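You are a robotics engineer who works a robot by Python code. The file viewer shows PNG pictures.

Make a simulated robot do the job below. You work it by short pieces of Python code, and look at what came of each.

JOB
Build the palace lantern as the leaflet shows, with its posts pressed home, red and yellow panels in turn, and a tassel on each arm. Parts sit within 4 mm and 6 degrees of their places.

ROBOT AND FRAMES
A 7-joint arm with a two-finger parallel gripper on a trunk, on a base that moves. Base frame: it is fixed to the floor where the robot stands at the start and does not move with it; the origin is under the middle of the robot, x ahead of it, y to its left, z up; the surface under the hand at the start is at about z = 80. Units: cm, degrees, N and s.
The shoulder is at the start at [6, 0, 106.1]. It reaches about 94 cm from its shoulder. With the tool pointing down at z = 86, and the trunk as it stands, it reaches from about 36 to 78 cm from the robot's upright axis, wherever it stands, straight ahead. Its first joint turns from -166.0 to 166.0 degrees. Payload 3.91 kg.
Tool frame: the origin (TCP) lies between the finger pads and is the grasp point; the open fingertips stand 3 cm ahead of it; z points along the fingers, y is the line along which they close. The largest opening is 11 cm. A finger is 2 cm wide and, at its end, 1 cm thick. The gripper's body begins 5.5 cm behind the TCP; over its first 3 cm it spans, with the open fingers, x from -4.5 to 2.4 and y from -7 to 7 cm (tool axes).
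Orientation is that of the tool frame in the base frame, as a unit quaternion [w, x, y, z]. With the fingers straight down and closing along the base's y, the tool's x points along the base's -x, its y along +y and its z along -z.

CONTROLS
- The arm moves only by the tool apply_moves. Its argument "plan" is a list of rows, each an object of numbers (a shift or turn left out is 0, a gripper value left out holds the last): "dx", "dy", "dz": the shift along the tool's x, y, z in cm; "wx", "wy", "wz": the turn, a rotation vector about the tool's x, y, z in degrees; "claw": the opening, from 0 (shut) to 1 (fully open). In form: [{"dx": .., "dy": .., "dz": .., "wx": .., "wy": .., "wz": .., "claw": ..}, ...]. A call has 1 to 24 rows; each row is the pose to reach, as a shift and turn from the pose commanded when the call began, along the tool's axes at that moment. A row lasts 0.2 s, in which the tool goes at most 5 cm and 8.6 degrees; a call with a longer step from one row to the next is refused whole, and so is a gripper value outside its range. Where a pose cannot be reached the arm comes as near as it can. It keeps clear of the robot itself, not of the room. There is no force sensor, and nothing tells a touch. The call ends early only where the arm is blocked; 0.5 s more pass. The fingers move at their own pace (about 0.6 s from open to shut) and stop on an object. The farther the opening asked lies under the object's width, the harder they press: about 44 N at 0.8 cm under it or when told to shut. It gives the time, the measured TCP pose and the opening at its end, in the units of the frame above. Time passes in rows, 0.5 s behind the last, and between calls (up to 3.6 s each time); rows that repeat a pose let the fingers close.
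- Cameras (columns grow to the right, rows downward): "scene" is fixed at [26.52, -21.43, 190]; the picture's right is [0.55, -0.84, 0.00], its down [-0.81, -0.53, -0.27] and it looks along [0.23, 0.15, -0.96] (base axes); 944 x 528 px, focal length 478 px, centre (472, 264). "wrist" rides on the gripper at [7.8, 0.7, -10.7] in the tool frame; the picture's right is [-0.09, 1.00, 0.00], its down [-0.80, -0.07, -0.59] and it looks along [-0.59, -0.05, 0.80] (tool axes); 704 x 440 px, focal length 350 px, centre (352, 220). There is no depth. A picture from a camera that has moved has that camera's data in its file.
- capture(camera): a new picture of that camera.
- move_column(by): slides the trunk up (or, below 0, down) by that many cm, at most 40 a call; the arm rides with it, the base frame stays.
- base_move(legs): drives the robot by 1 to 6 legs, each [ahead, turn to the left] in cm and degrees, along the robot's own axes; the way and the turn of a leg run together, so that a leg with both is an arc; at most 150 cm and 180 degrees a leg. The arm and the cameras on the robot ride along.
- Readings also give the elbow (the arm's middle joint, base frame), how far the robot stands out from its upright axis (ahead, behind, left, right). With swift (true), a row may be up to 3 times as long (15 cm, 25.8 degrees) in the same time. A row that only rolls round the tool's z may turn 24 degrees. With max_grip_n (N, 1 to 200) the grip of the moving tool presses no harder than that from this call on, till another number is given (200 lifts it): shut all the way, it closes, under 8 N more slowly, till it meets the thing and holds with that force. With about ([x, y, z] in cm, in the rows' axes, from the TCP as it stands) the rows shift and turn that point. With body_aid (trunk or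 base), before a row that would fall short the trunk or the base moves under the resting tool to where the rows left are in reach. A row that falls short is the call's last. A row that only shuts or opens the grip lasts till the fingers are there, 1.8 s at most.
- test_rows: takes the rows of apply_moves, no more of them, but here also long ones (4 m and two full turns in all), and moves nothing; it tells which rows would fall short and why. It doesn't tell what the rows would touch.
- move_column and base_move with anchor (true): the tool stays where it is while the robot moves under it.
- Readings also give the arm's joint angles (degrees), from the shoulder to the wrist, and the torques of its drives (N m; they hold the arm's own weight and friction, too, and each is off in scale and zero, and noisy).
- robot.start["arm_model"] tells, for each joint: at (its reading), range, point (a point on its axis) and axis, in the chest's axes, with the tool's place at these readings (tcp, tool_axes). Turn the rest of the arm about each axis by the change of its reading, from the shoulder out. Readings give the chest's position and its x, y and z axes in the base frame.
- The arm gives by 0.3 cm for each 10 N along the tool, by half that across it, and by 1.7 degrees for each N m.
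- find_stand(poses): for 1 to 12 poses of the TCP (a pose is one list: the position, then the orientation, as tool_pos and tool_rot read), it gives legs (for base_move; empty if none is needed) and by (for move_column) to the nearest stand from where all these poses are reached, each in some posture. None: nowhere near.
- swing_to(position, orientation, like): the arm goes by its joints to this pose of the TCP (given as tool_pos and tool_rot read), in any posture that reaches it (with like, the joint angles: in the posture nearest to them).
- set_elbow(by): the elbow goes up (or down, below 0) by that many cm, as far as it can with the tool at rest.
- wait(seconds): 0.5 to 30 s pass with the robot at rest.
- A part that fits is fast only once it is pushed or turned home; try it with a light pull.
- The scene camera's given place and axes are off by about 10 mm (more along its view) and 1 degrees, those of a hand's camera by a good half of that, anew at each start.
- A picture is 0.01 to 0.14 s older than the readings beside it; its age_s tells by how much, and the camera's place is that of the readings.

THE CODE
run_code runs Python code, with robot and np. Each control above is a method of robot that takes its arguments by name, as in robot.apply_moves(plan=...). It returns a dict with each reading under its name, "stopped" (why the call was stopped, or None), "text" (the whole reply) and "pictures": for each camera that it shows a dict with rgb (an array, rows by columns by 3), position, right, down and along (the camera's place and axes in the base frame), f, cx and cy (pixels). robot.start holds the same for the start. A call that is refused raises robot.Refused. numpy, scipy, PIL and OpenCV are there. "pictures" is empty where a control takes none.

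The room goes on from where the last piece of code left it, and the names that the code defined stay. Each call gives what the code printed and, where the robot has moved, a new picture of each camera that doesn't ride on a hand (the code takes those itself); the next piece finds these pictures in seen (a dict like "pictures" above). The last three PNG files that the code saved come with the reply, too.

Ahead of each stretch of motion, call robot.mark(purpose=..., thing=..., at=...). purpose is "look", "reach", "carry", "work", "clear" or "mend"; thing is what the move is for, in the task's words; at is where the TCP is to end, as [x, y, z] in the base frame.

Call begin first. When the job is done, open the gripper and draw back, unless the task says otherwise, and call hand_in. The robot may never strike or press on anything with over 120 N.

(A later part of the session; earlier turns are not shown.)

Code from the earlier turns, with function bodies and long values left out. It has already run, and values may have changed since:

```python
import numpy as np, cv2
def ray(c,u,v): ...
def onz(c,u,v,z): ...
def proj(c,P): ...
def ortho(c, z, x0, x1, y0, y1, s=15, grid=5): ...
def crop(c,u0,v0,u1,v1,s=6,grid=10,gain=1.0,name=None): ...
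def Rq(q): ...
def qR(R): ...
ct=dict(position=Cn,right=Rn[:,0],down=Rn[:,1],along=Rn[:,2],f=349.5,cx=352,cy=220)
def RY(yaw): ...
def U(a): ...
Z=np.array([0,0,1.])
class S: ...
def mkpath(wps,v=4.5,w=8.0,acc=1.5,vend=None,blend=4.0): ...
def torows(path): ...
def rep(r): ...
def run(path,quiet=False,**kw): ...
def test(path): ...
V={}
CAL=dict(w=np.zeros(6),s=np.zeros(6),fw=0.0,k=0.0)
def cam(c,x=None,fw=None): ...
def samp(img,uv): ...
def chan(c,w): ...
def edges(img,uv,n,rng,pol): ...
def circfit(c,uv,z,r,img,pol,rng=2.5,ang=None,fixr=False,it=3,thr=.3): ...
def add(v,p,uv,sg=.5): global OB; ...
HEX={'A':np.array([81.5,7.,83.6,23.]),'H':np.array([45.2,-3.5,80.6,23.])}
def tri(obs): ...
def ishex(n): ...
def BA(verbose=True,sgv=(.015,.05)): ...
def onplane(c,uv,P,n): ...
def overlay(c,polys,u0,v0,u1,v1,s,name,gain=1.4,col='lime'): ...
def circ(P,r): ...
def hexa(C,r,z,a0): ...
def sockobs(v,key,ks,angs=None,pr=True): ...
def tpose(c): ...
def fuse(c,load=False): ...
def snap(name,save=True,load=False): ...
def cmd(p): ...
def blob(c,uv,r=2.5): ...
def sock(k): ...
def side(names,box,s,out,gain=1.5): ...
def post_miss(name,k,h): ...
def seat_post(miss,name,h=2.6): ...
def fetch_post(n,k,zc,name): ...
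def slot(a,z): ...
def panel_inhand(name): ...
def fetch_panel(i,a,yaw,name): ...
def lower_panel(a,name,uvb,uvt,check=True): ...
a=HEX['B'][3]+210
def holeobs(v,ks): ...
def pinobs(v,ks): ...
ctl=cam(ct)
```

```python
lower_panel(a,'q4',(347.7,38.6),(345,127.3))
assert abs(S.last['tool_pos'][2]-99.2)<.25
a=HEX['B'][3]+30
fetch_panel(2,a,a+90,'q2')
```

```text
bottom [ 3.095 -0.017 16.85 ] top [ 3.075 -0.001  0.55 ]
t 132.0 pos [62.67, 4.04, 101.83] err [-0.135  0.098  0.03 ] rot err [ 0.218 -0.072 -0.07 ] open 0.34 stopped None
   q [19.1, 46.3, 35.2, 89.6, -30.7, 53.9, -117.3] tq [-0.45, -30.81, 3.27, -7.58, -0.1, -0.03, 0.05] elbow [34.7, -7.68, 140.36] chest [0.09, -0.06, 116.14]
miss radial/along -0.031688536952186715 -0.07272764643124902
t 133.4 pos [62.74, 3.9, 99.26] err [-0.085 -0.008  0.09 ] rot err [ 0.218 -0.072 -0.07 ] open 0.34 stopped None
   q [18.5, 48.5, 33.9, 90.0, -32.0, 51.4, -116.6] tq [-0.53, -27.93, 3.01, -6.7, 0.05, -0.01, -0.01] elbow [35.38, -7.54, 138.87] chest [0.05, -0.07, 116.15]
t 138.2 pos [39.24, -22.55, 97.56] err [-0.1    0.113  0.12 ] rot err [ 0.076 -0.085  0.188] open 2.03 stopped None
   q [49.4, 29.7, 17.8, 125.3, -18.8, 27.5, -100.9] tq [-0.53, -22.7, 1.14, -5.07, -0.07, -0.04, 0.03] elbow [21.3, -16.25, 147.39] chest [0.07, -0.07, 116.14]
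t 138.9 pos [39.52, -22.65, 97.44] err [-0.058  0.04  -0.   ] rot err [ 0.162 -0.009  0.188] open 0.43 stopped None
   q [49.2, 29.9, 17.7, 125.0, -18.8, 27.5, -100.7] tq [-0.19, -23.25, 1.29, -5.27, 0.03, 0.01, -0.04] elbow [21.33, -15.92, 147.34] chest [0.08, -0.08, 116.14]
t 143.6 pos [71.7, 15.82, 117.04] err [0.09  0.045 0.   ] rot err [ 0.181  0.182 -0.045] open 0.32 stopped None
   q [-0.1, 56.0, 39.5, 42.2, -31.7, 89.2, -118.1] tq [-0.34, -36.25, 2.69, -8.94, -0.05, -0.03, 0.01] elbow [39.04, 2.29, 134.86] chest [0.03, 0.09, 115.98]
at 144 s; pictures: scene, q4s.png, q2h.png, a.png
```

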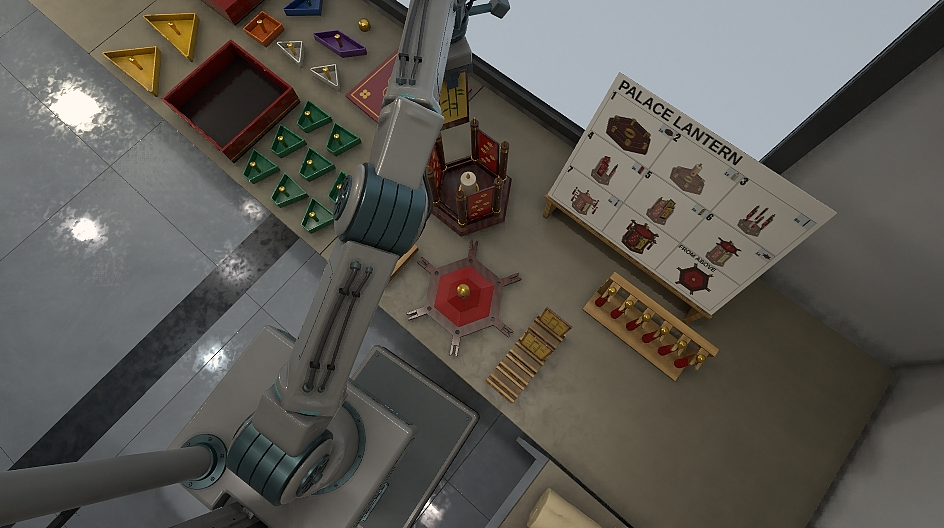

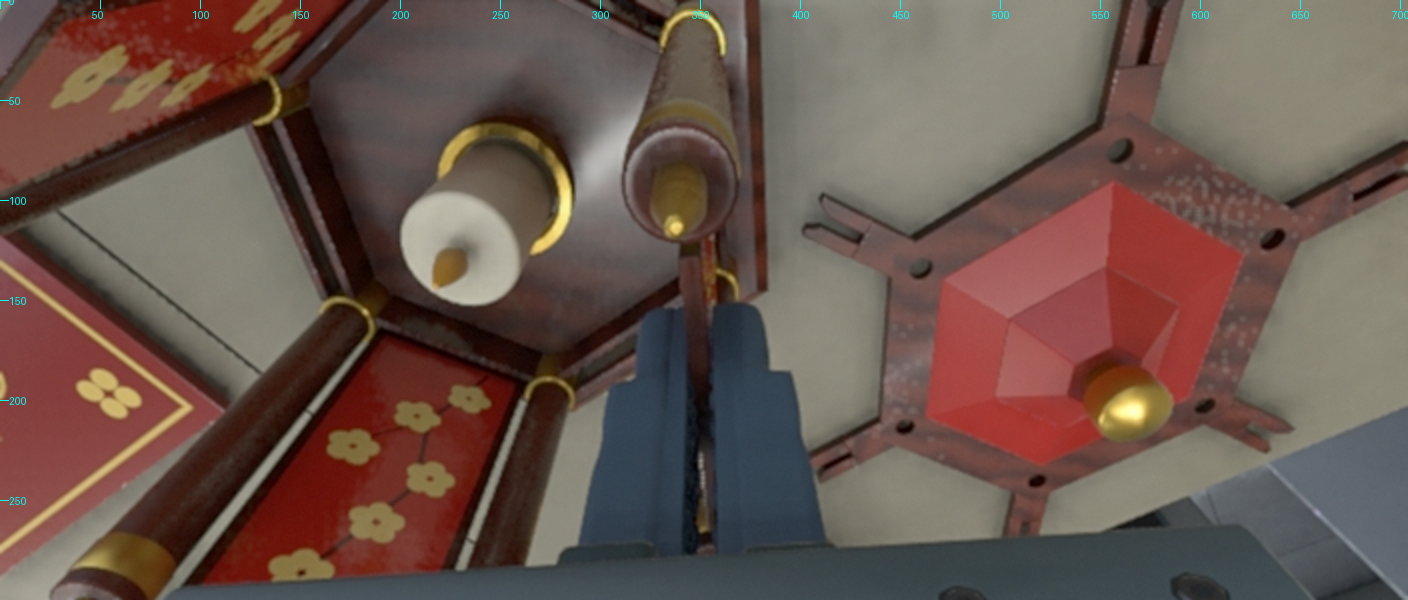

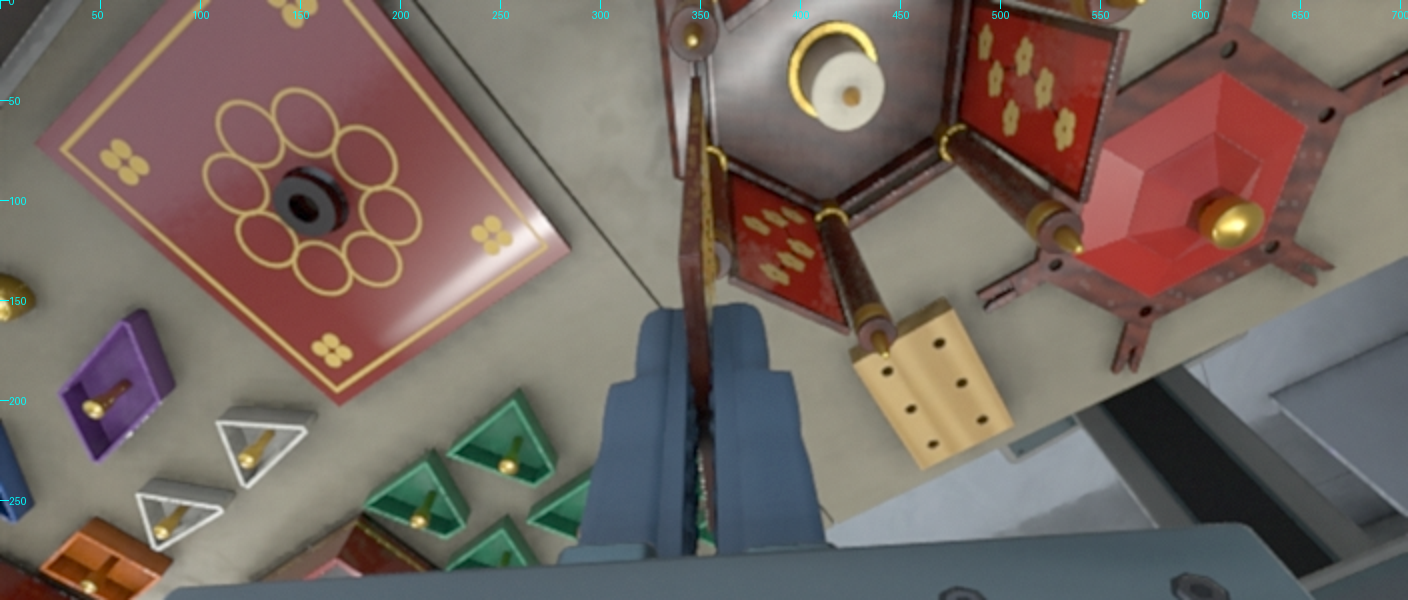

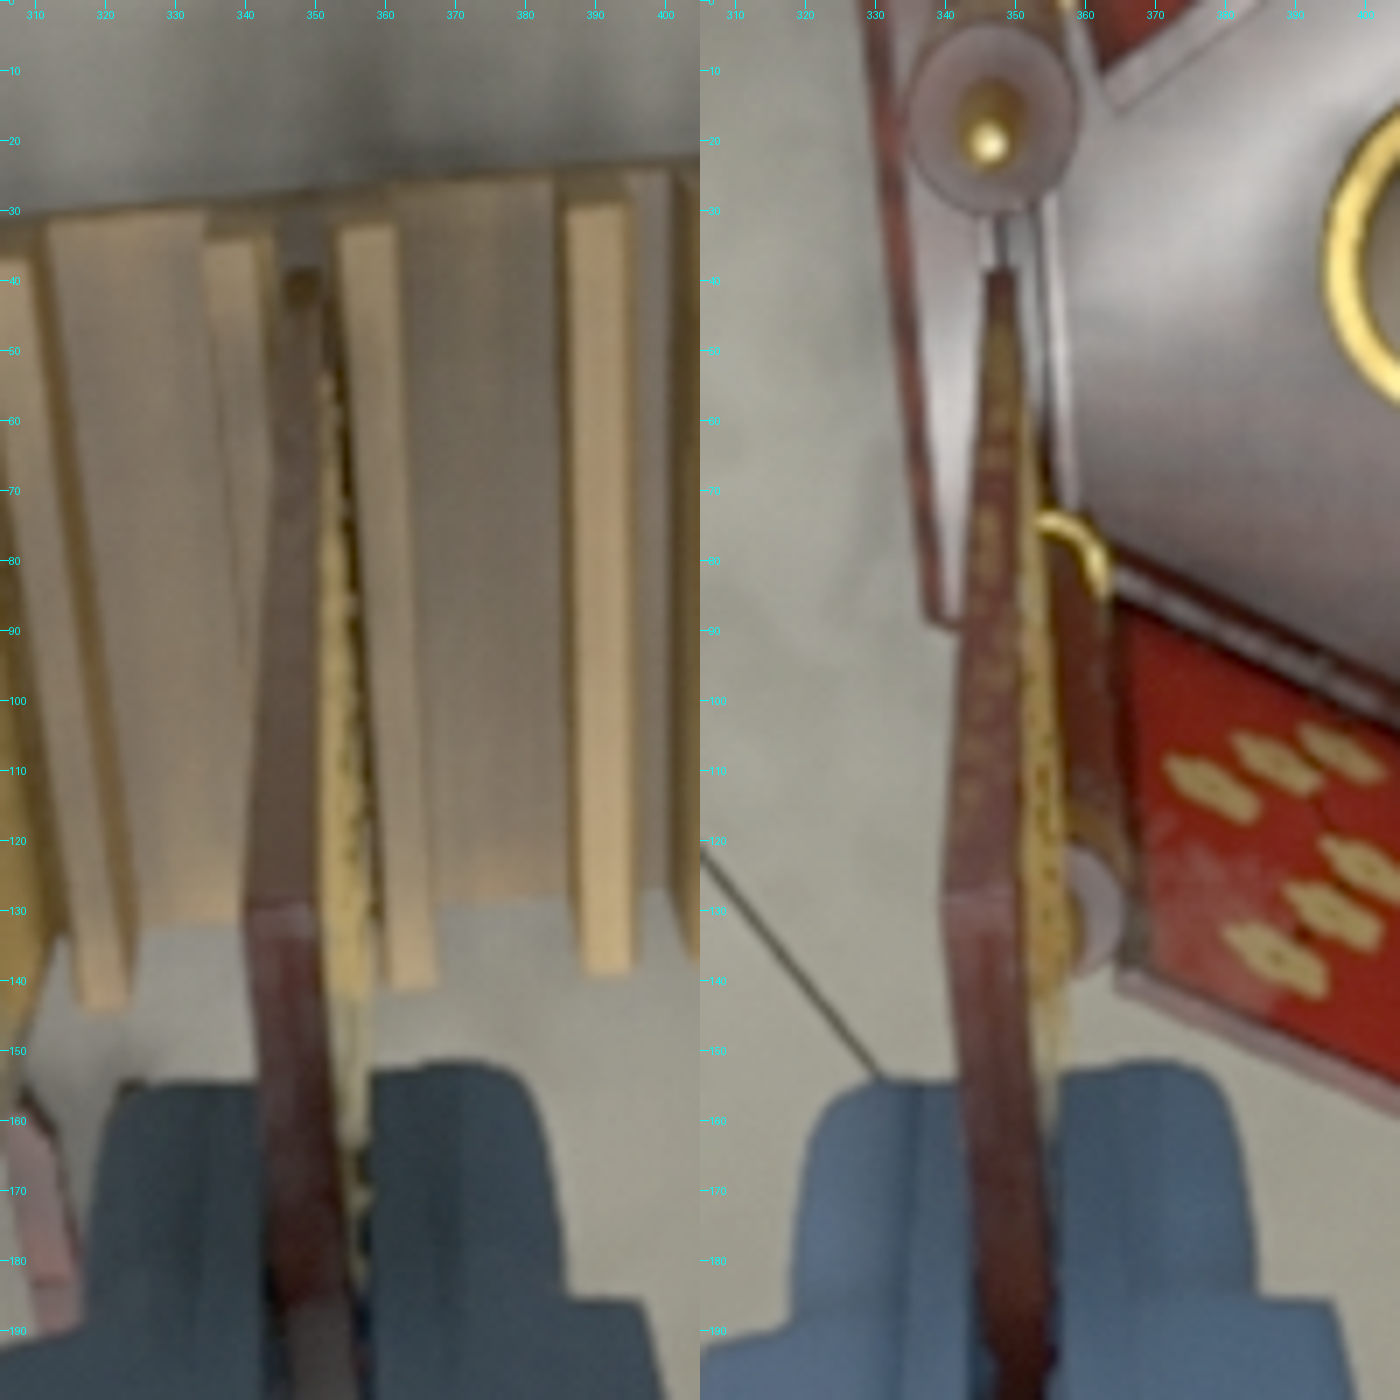

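```python
c=cam(V['q2h']); aB=HEX['B'][3]
for an,uvs in [(210,[(561.5,16),(543,100.5)]),(90,[(364.5,140),(423,165.5)]),(-30,[(364,14)])]:
    for uv in uvs:
        d=onz(c,*uv,98.68)-slot(aB+an,0); print(an,'radial %.2f along %.2f'%(d@U(aB+an),d@U(aB+an+90)))
crop(c,350,0,600,200,6,10,1.4,'a.png')
crop(V['w3'],320,100,385,260,9,10,1.8,'b.png')
```

```text
210 radial 0.69 along 3.02
210 radial 0.84 along -3.05
90 radial 0.54 along -3.10
90 radial 0.48 along 2.91
-30 radial -0.59 along 3.13
at 144 s; pictures: a.png, b.png
```

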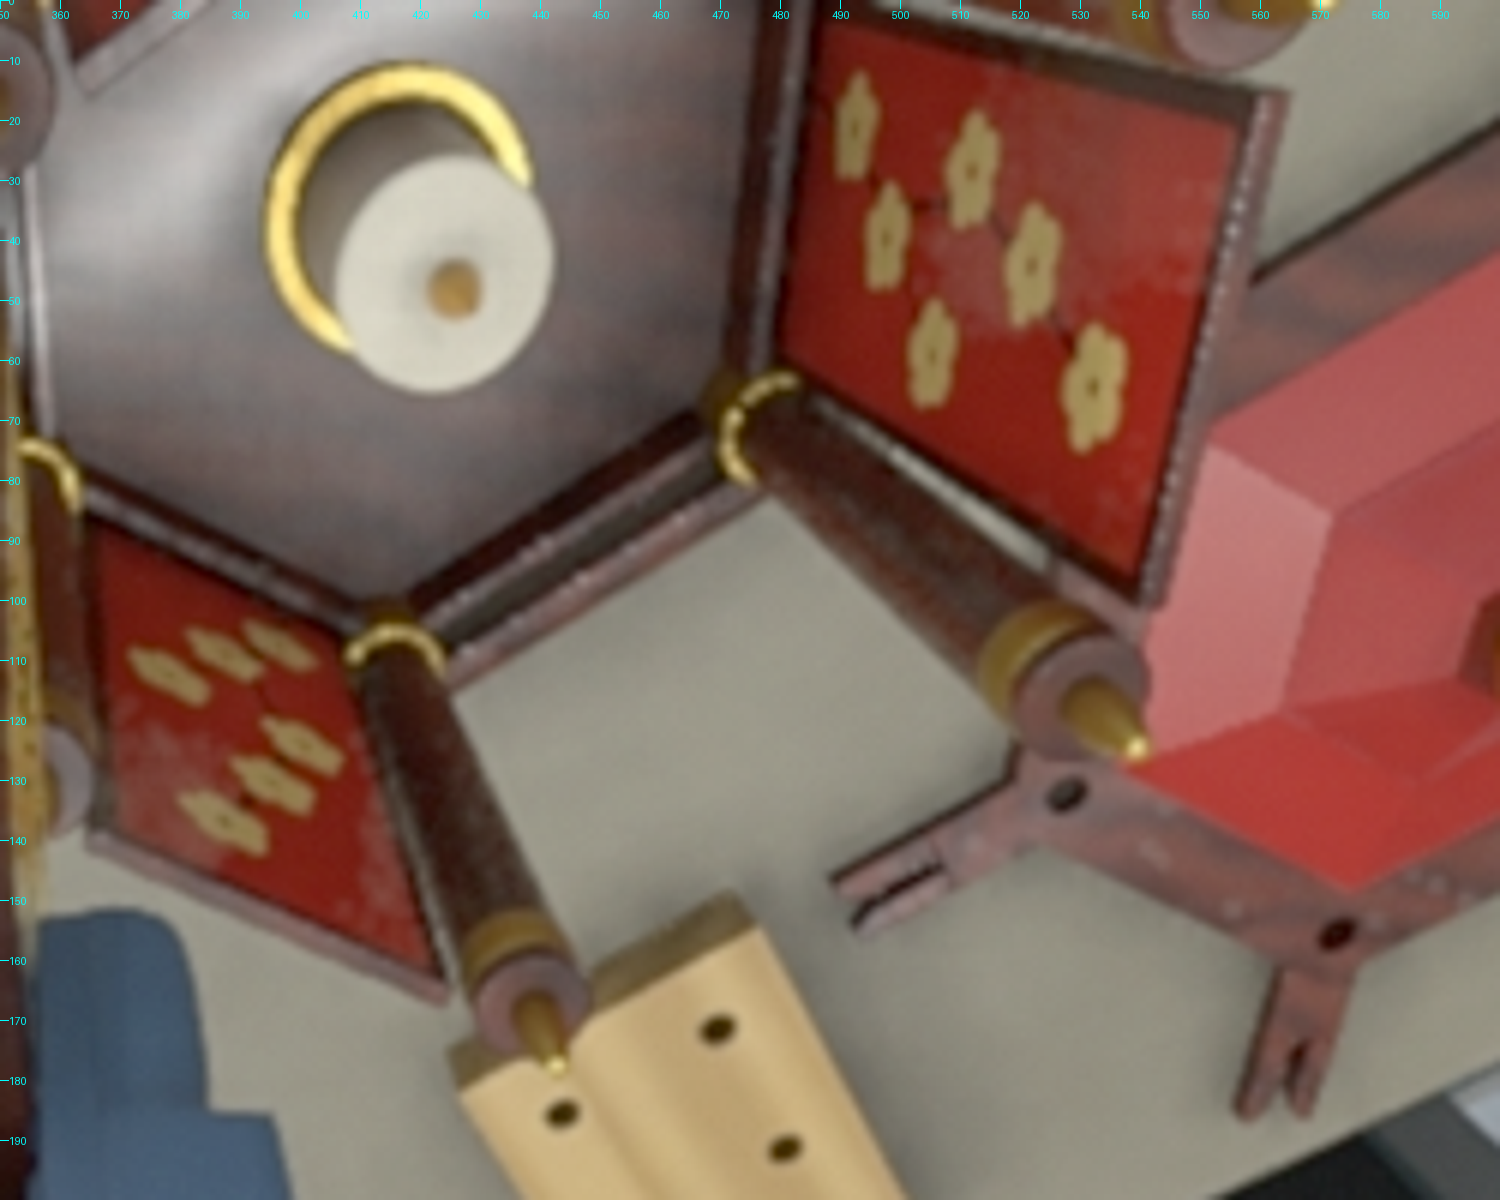

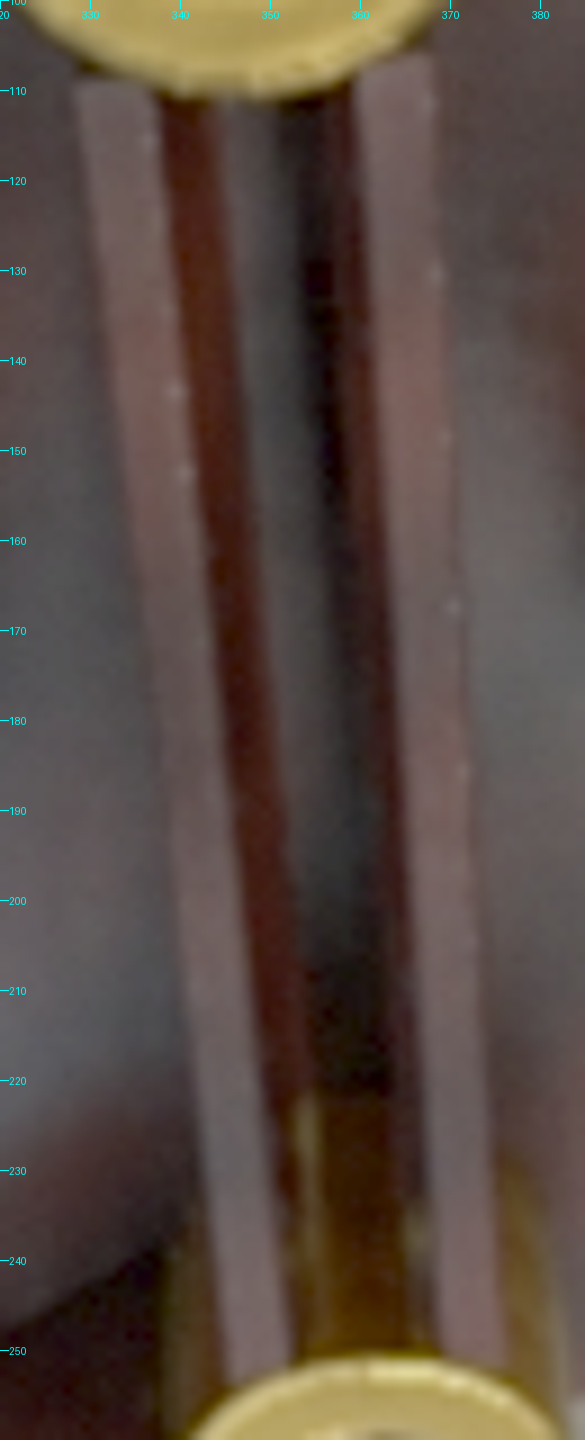

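```python
lower_panel(a,'q2',(347.7,38.3),(344.7,127.3))
assert abs(S.last['tool_pos'][2]-99.2)<.25
a=HEX['B'][3]-90
fetch_panel(3,a,a+90,'q3')
```

```text
bottom [ 3.113 -0.015 16.85 ] top [ 3.075 -0.011  0.55 ]
t 145.9 pos [71.43, 15.89, 101.9] err [-0.136  0.101  0.1  ] rot err [ 0.181  0.182 -0.045] open 0.32 stopped None
   q [2.9, 62.4, 37.9, 57.1, -35.1, 70.5, -113.2] tq [-0.42, -37.06, 3.43, -8.26, -0.1, -0.02, 0.0] elbow [41.19, 0.72, 131.02] chest [0.01, 0.03, 116.23]
miss radial/along 0.024610605714584635 0.09085030263021947
t 147.4 pos [71.65, 15.79, 99.18] err [0.055 0.038 0.01 ] rot err [ 0.253  0.037 -0.045] open 0.32 stopped None
   q [2.9, 64.1, 37.1, 58.0, -35.7, 67.8, -113.0] tq [-0.61, -34.19, 3.37, -7.6, -0.01, 0.08, -0.04] elbow [41.5, 0.63, 130.15] chest [0.01, 0.01, 116.23]
t 152.6 pos [42.99, -23.07, 97.48] err [-0.196  0.021  0.04 ] rot err [-0.238  0.094  0.188] open 2.09 stopped None
   q [50.3, 33.5, 22.5, 118.9, -23.9, 32.0, -94.6] tq [-0.15, -23.76, 1.51, -6.04, -0.11, 0.01, 0.02] elbow [22.14, -17.37, 145.8] chest [-0.0, 0.01, 116.18]
t 153.5 pos [43.02, -23.19, 97.43] err [ 0.072 -0.125 -0.01 ] rot err [-0.162  0.009 -0.136] open 0.32 stopped None
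   q [50.3, 33.4, 22.3, 119.1, -23.9, 31.8, -94.3] tq [-0.89, -24.64, 1.44, -5.26, -0.09, 0.0, 0.04] elbow [22.42, -17.43, 145.93] chest [-0.0, 0.0, 116.18]
t 157.8 pos [70.15, 2.95, 117.05] err [-0.008 -0.149  0.01 ] rot err [ 0.089  0.136 -0.148] open 0.32 stopped None
   q [8.6, 45.9, 23.8, 57.2, -16.9, 80.0, -11.7] tq [-0.09, -33.76, 1.89, -9.96, -0.1, 0.0, -0.04] elbow [35.27, -2.86, 140.07] chest [0.01, 0.11, 116.18]
at 158 s; pictures: scene, q2s.png, q3h.png, a.png
```

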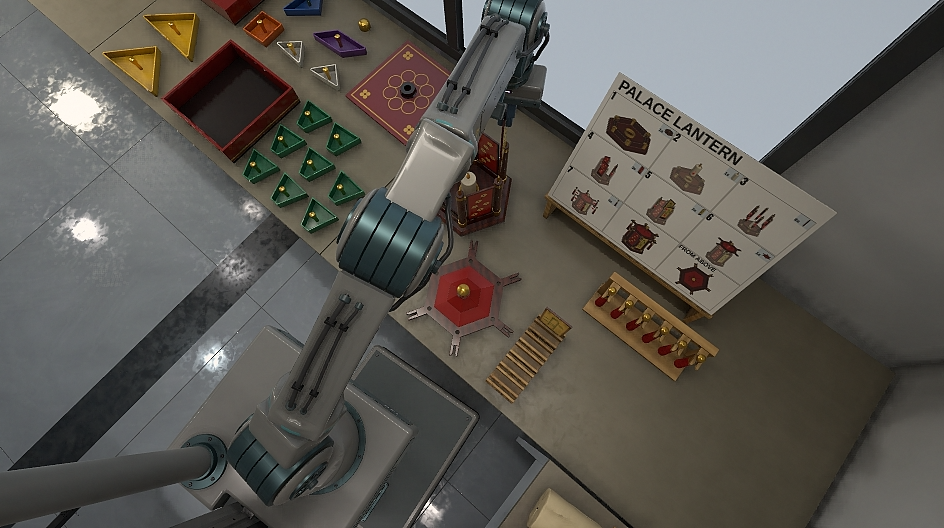

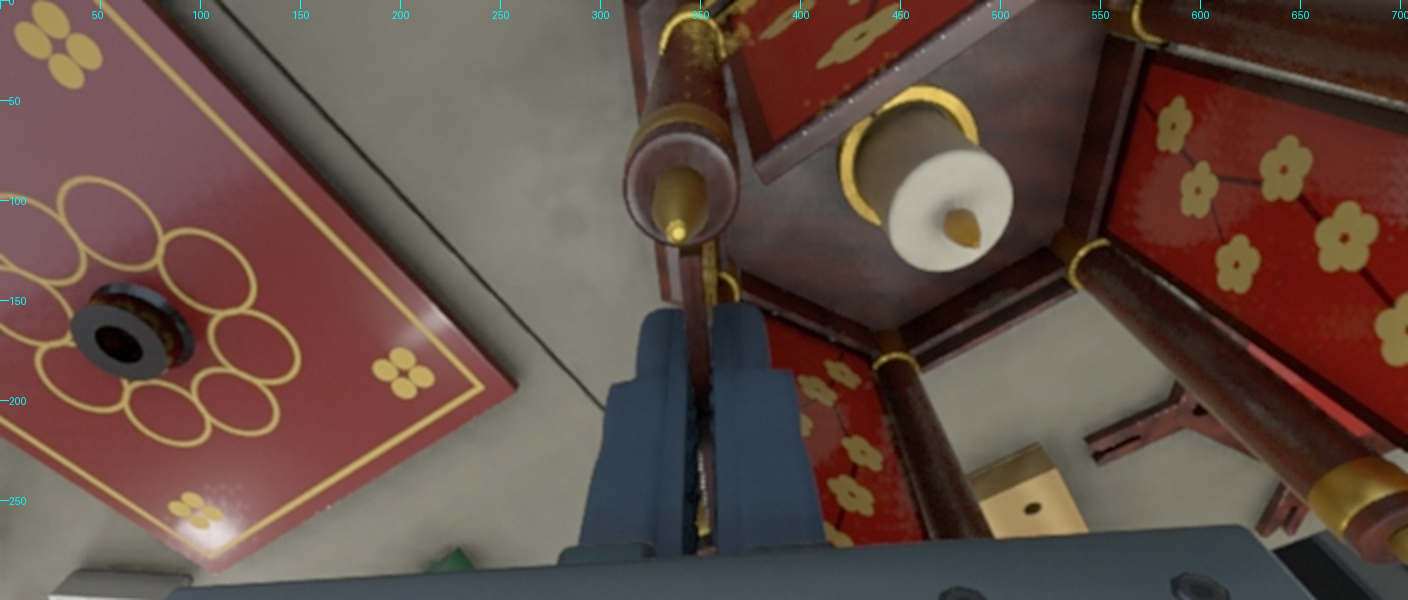

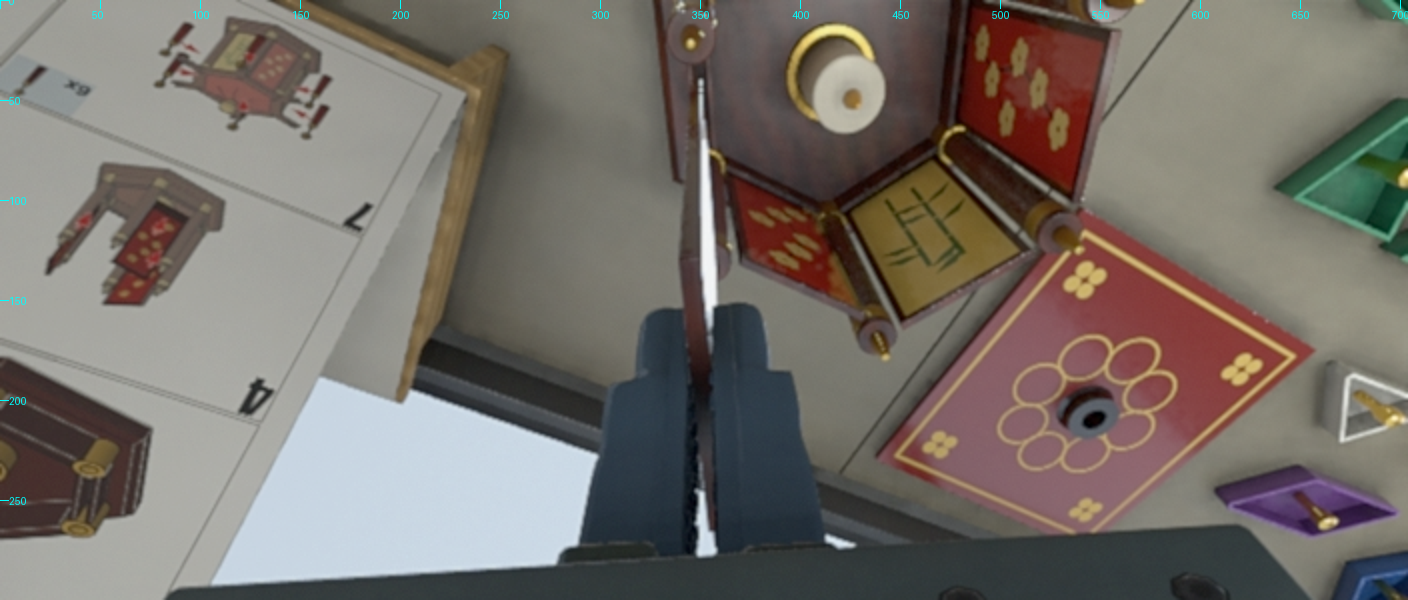

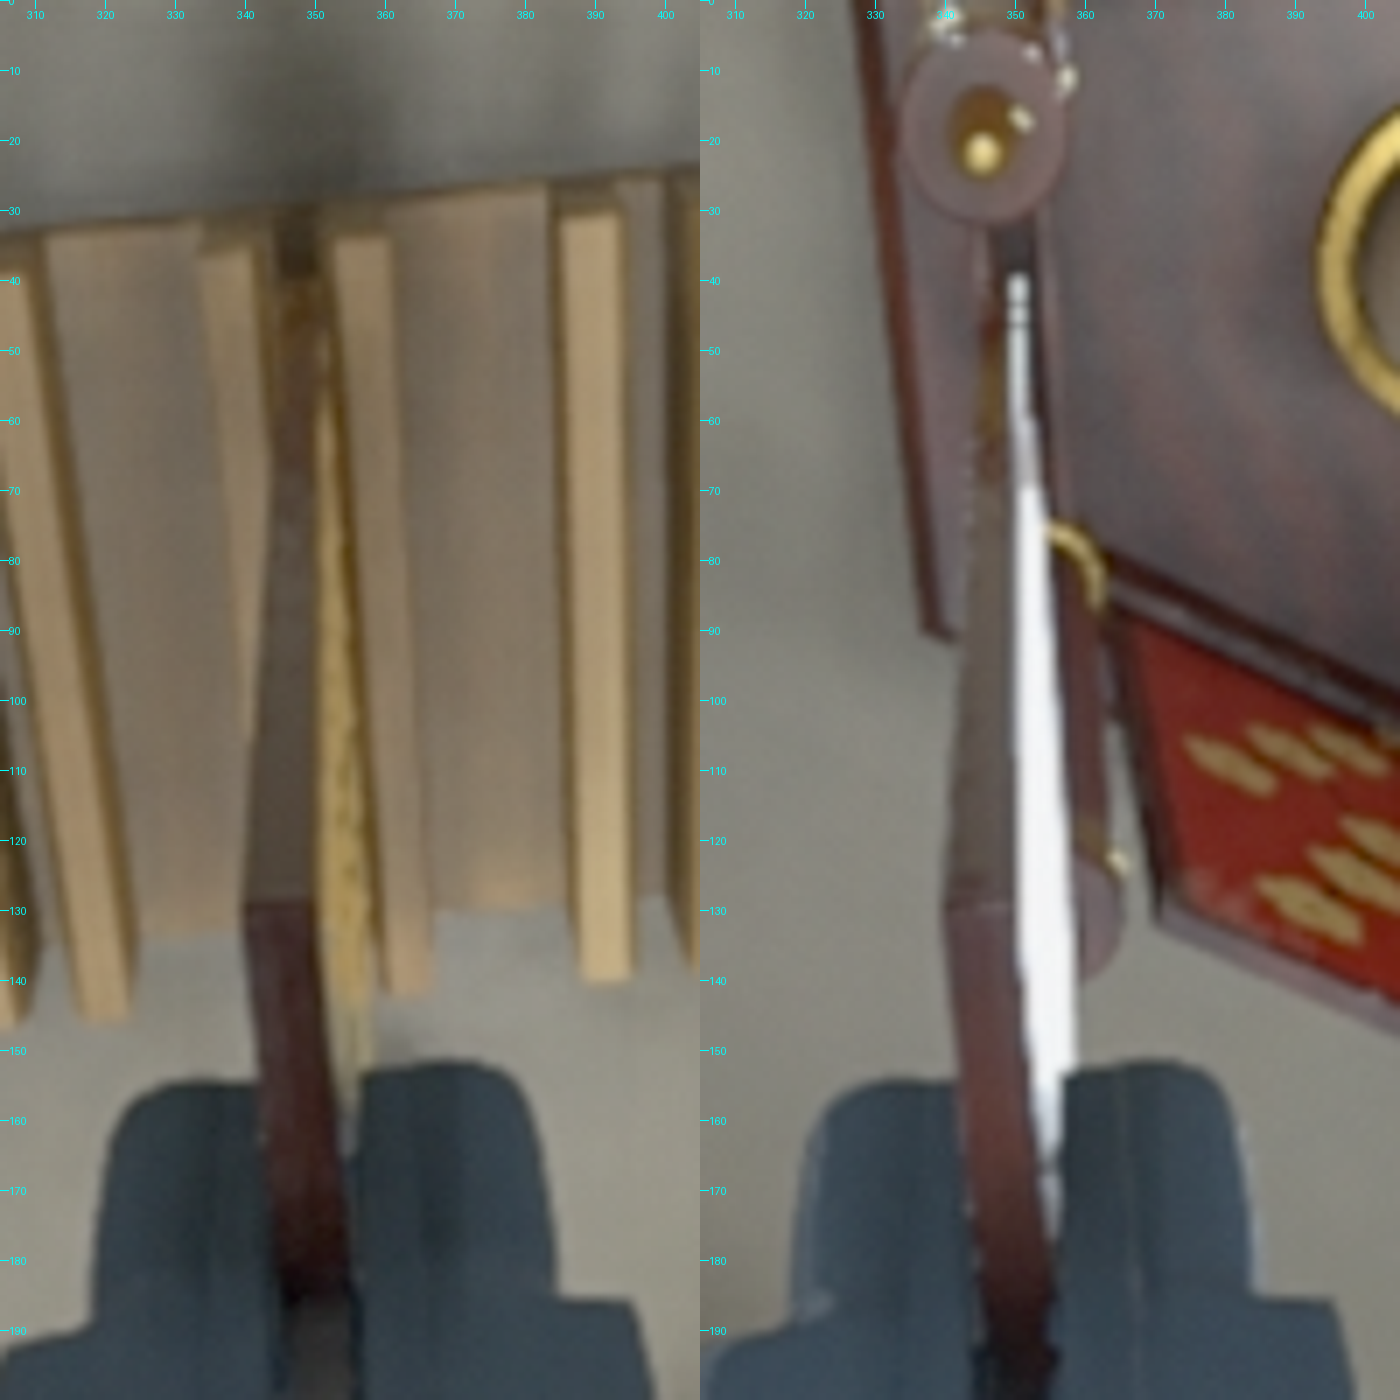

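```python
lower_panel(a,'q3',(347.7,39.4),(345,129.2))
c=cam(V['q3h']);c2=cam(V['q2h']);c4=cam(V['q4h'])
crop(c,350,0,600,200,6,10,1.4,'a.png')
crop(c4,150,0,330,200,6,10,1.4,'b.png')
```

```text
bottom [ 3.044 -0.021 16.85 ] top [ 3.01  -0.007  0.55 ]
t 160.1 pos [70.07, 3.16, 101.8] err [-0.059  0.051  0.   ] rot err [ 0.089  0.136 -0.148] open 0.32 stopped None
   q [9.1, 53.5, 22.1, 68.9, -20.0, 61.3, -8.8] tq [-0.53, -35.71, 2.29, -8.82, -0.08, 0.01, 0.03] elbow [38.71, -3.9, 136.04] chest [-0.02, 0.14, 116.33]
miss radial/along -0.04364464205484804 -0.011653493141911893
t 161.3 pos [70.06, 3.13, 99.26] err [-0.083  0.039  0.09 ] rot err [-0.023  0.112 -0.148] open 0.32 stopped None
   q [8.8, 55.4, 21.4, 69.6, -20.5, 58.7, -8.5] tq [-0.12, -34.01, 2.4, -7.38, 0.22, 0.09, -0.01] elbow [39.11, -3.71, 134.73] chest [-0.02, 0.14, 116.33]
at 161 s; pictures: scene, q3s.png, a.png, b.png
```

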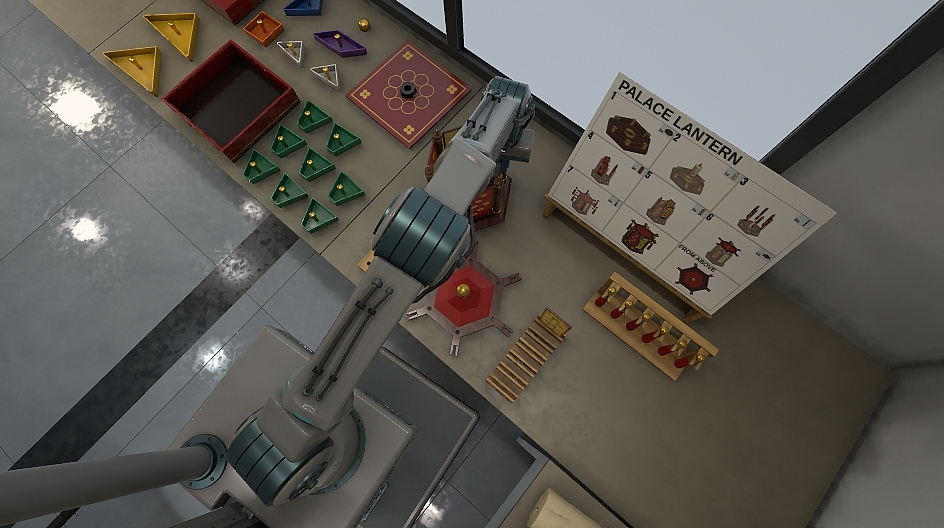

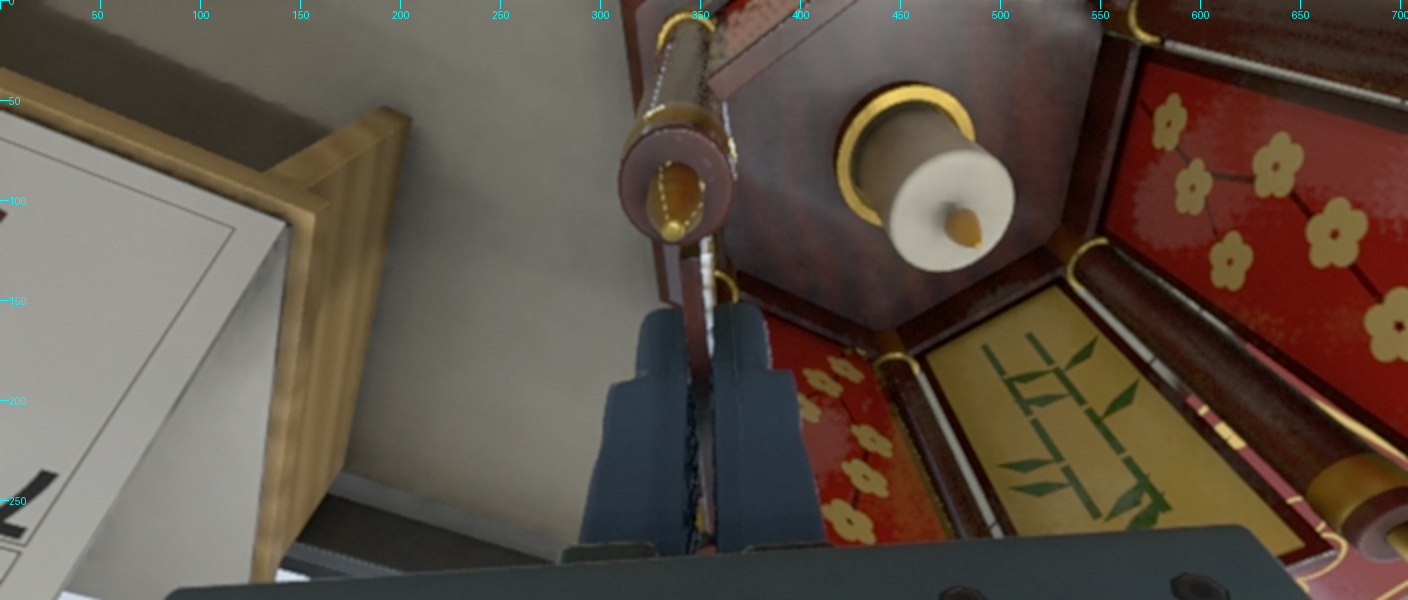

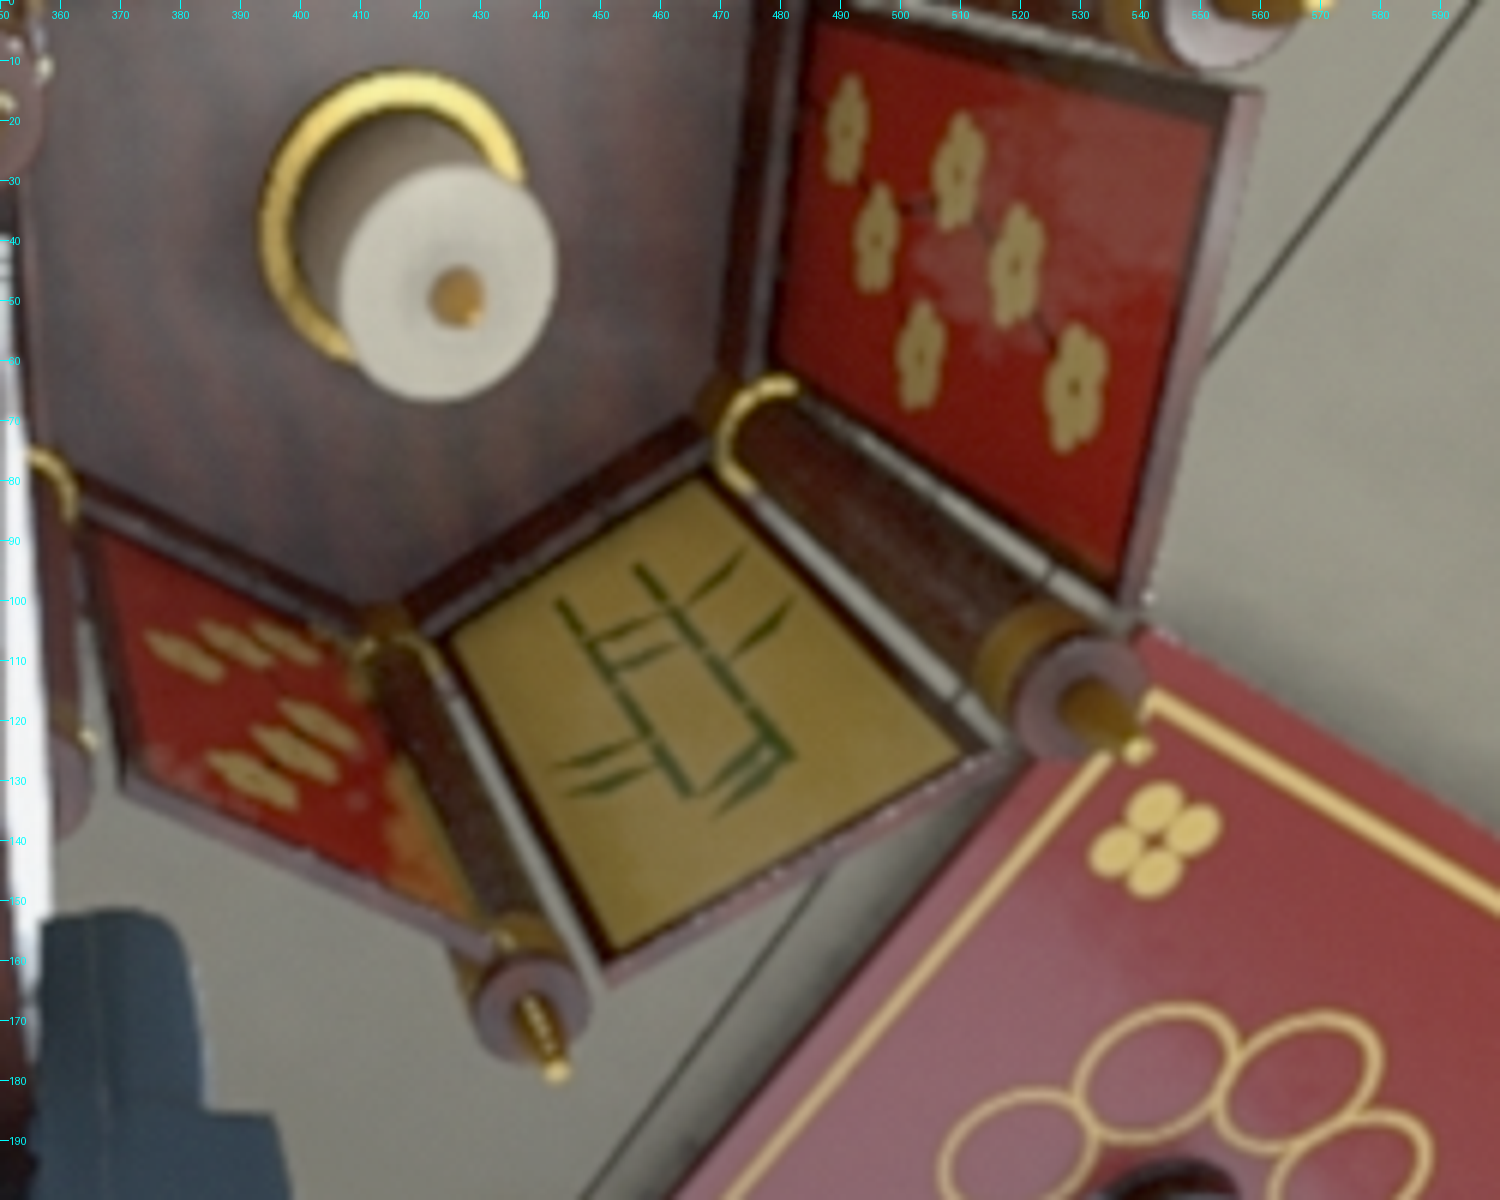

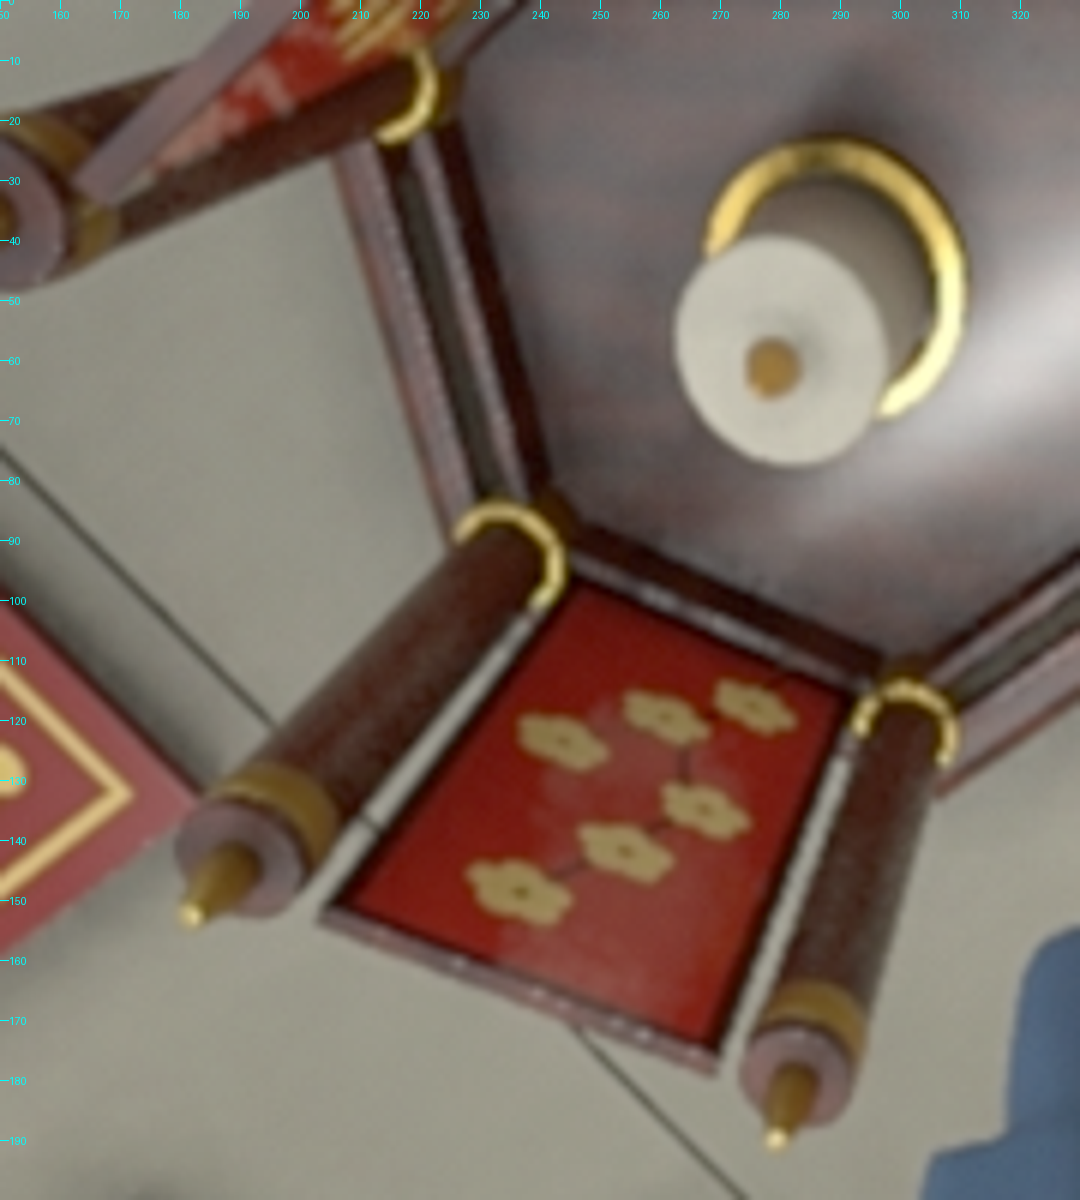

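```python
C_={v:cam(V[v]) for v in ('q2h','q3h','q4h','q2s','q3s')}
for an,obs in [(90,dict(q2h=(364.5,140),q4h=(204.3,152.3),q3h=(539,101))),(90,dict(q2h=(423,165.5),q4h=(269.3,177.5),q3h=(558,15.5))),(-30,dict(q2h=(364,14),q4h=(165.5,32),q2s=(380,86))),(210,dict(q2h=(561.5,16),q3s=(357.5,42)))]:
    P=tri([(C_[v],uv) for v,uv in obs.items()]); d=P-slot(aB+an,0); print(an,'radial %.2f along %.2f z %.2f'%(d@U(aB+an),d@U(aB+an+90),P[2]))
for an,v,uv in [(30,'q3h',(450.7,163)),(30,'q3h',(515.5,125.7)),(-30,'q3h',(370.5,130.5)),(210,'q3s',(357.5,42))]:
    d=onz(C_[v],*uv,98.68)-slot(aB+an,0); print(an,'radial %.2f along %.2f'%(d@U(aB+an),d@U(aB+an+90)))
crop(V['q3s'],330,0,450,70,10,10,1.5,'a.png')
```

```text
90 radial 0.58 along -3.06 z 98.48
90 radial 0.60 along 3.06 z 98.36
-30 radial -0.57 along 3.11 z 98.66
210 radial 0.87 along 2.98 z 98.34
30 radial 0.20 along -3.14
30 radial 0.14 along 2.97
-30 radial -0.53 along -3.10
210 radial 0.92 along 2.97
at 161 s; pictures: a.png
```

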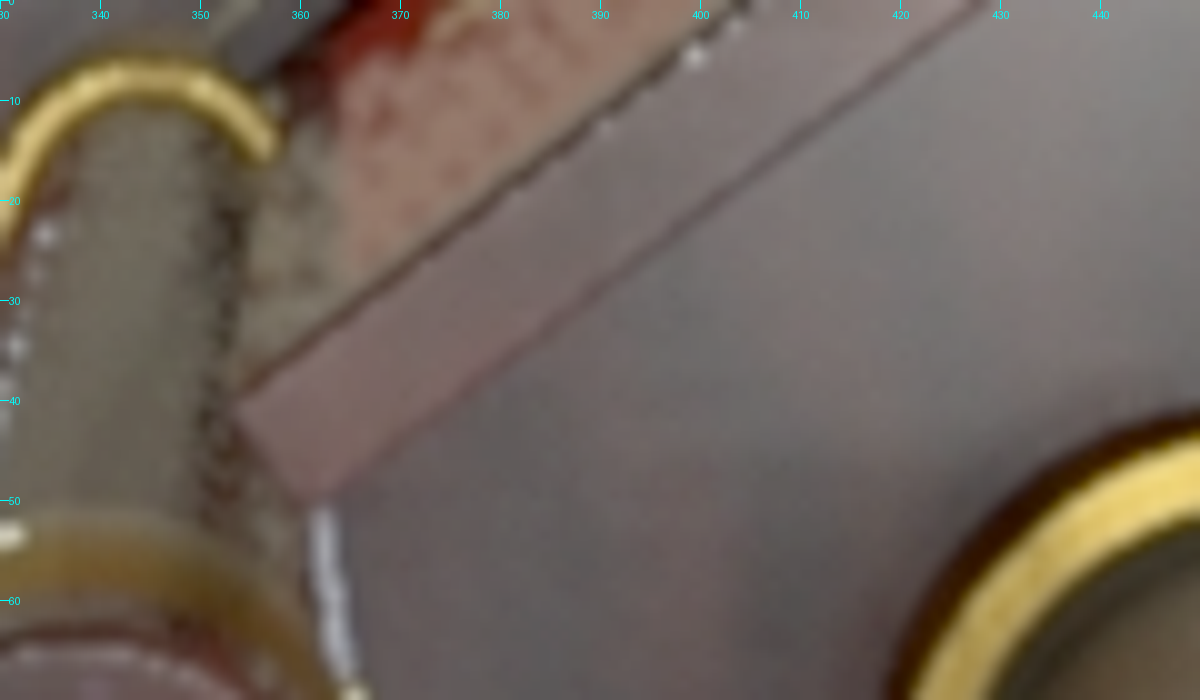

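```python
robot.mark(purpose='clear',thing='yellow panel',at=[float(S.p[0]),float(S.p[1]),104.])
run([(S.p+Z*.05,S.yaw,o/11) for o in (.75,.75,1.6)],quiet=True)
a=aB+210
robot.mark(purpose='mend',thing='red panel',at=slot(a,100.3).tolist())
g=cmd(slot(a,100.3)+.5*U(a))
pa=mkpath([(np.r_[S.p[:2],106.5],S.yaw,1.6),(np.r_[g[:2],106.5],a-90,2.4),(g,a-90,2.4)],blend=[1.5,1.5],vend=.6)
# fingertips must be above the pins (z 100.9) while the hand turns
print([(round(q[0][2],1),round(q[1])) for q in pa]); test(pa)
```

```text
[(np.float64(100.5), 23), (np.float64(103.2), 23), (np.float64(106.5), 26), (np.float64(106.5), 34), (np.float64(106.5), 42), (np.float64(106.5), 49), (np.float64(106.5), 57), (np.float64(106.5), 65), (np.float64(106.5), 72), (np.float64(106.5), 80), (np.float64(106.5), 88), (np.float64(106.5), 96), (np.float64(106.5), 103), (np.float64(106.5), 111), (np.float64(106.5), 119), (np.float64(106.5), 126), (np.float64(106.5), 133), (np.float64(106.5), 139), (np.float64(105.5), 143), (np.float64(103.4), 143), (np.float64(101.8), 143), (np.float64(100.8), 143), (np.float64(100.3), 143)]
every row is in reach
at 163 s; pictures: scene
```

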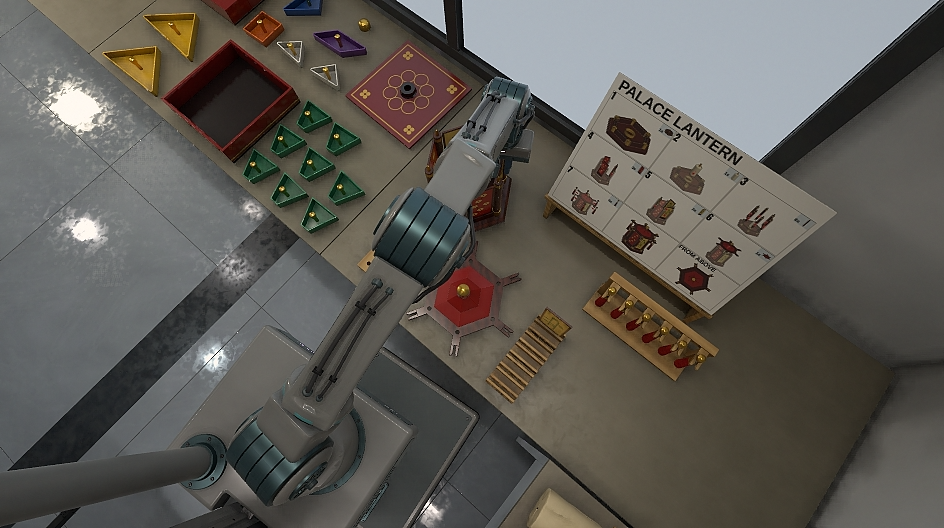

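```python
snap('q3r',save=False)
pa=mkpath([(np.r_[S.p[:2],106.5],S.yaw,1.6),(np.r_[g[:2],106.5],a-270,2.4),(g,a-270,2.4)],blend=[1.5,1.5],vend=.5)
r=run(pa); c=cam(snap('m0'))
side(['q3r','m0'],(300,40,400,280),6,'a.png')
```

```text
t 166.1 pos [62.5, 3.57, 100.26] err [-0.042  0.035 -0.08 ] rot err [-0.036 -0.109  0.172] open 2.45 stopped None
   q [2.5, 42.3, 9.0, 90.7, -8.3, 47.6, 46.2] tq [-0.44, -30.61, 0.79, -7.82, -0.03, -0.01, 0.02] elbow [34.1, -0.44, 141.49] chest [0.01, 0.1, 116.05]
at 166 s; pictures: scene, m0.png, a.png
```

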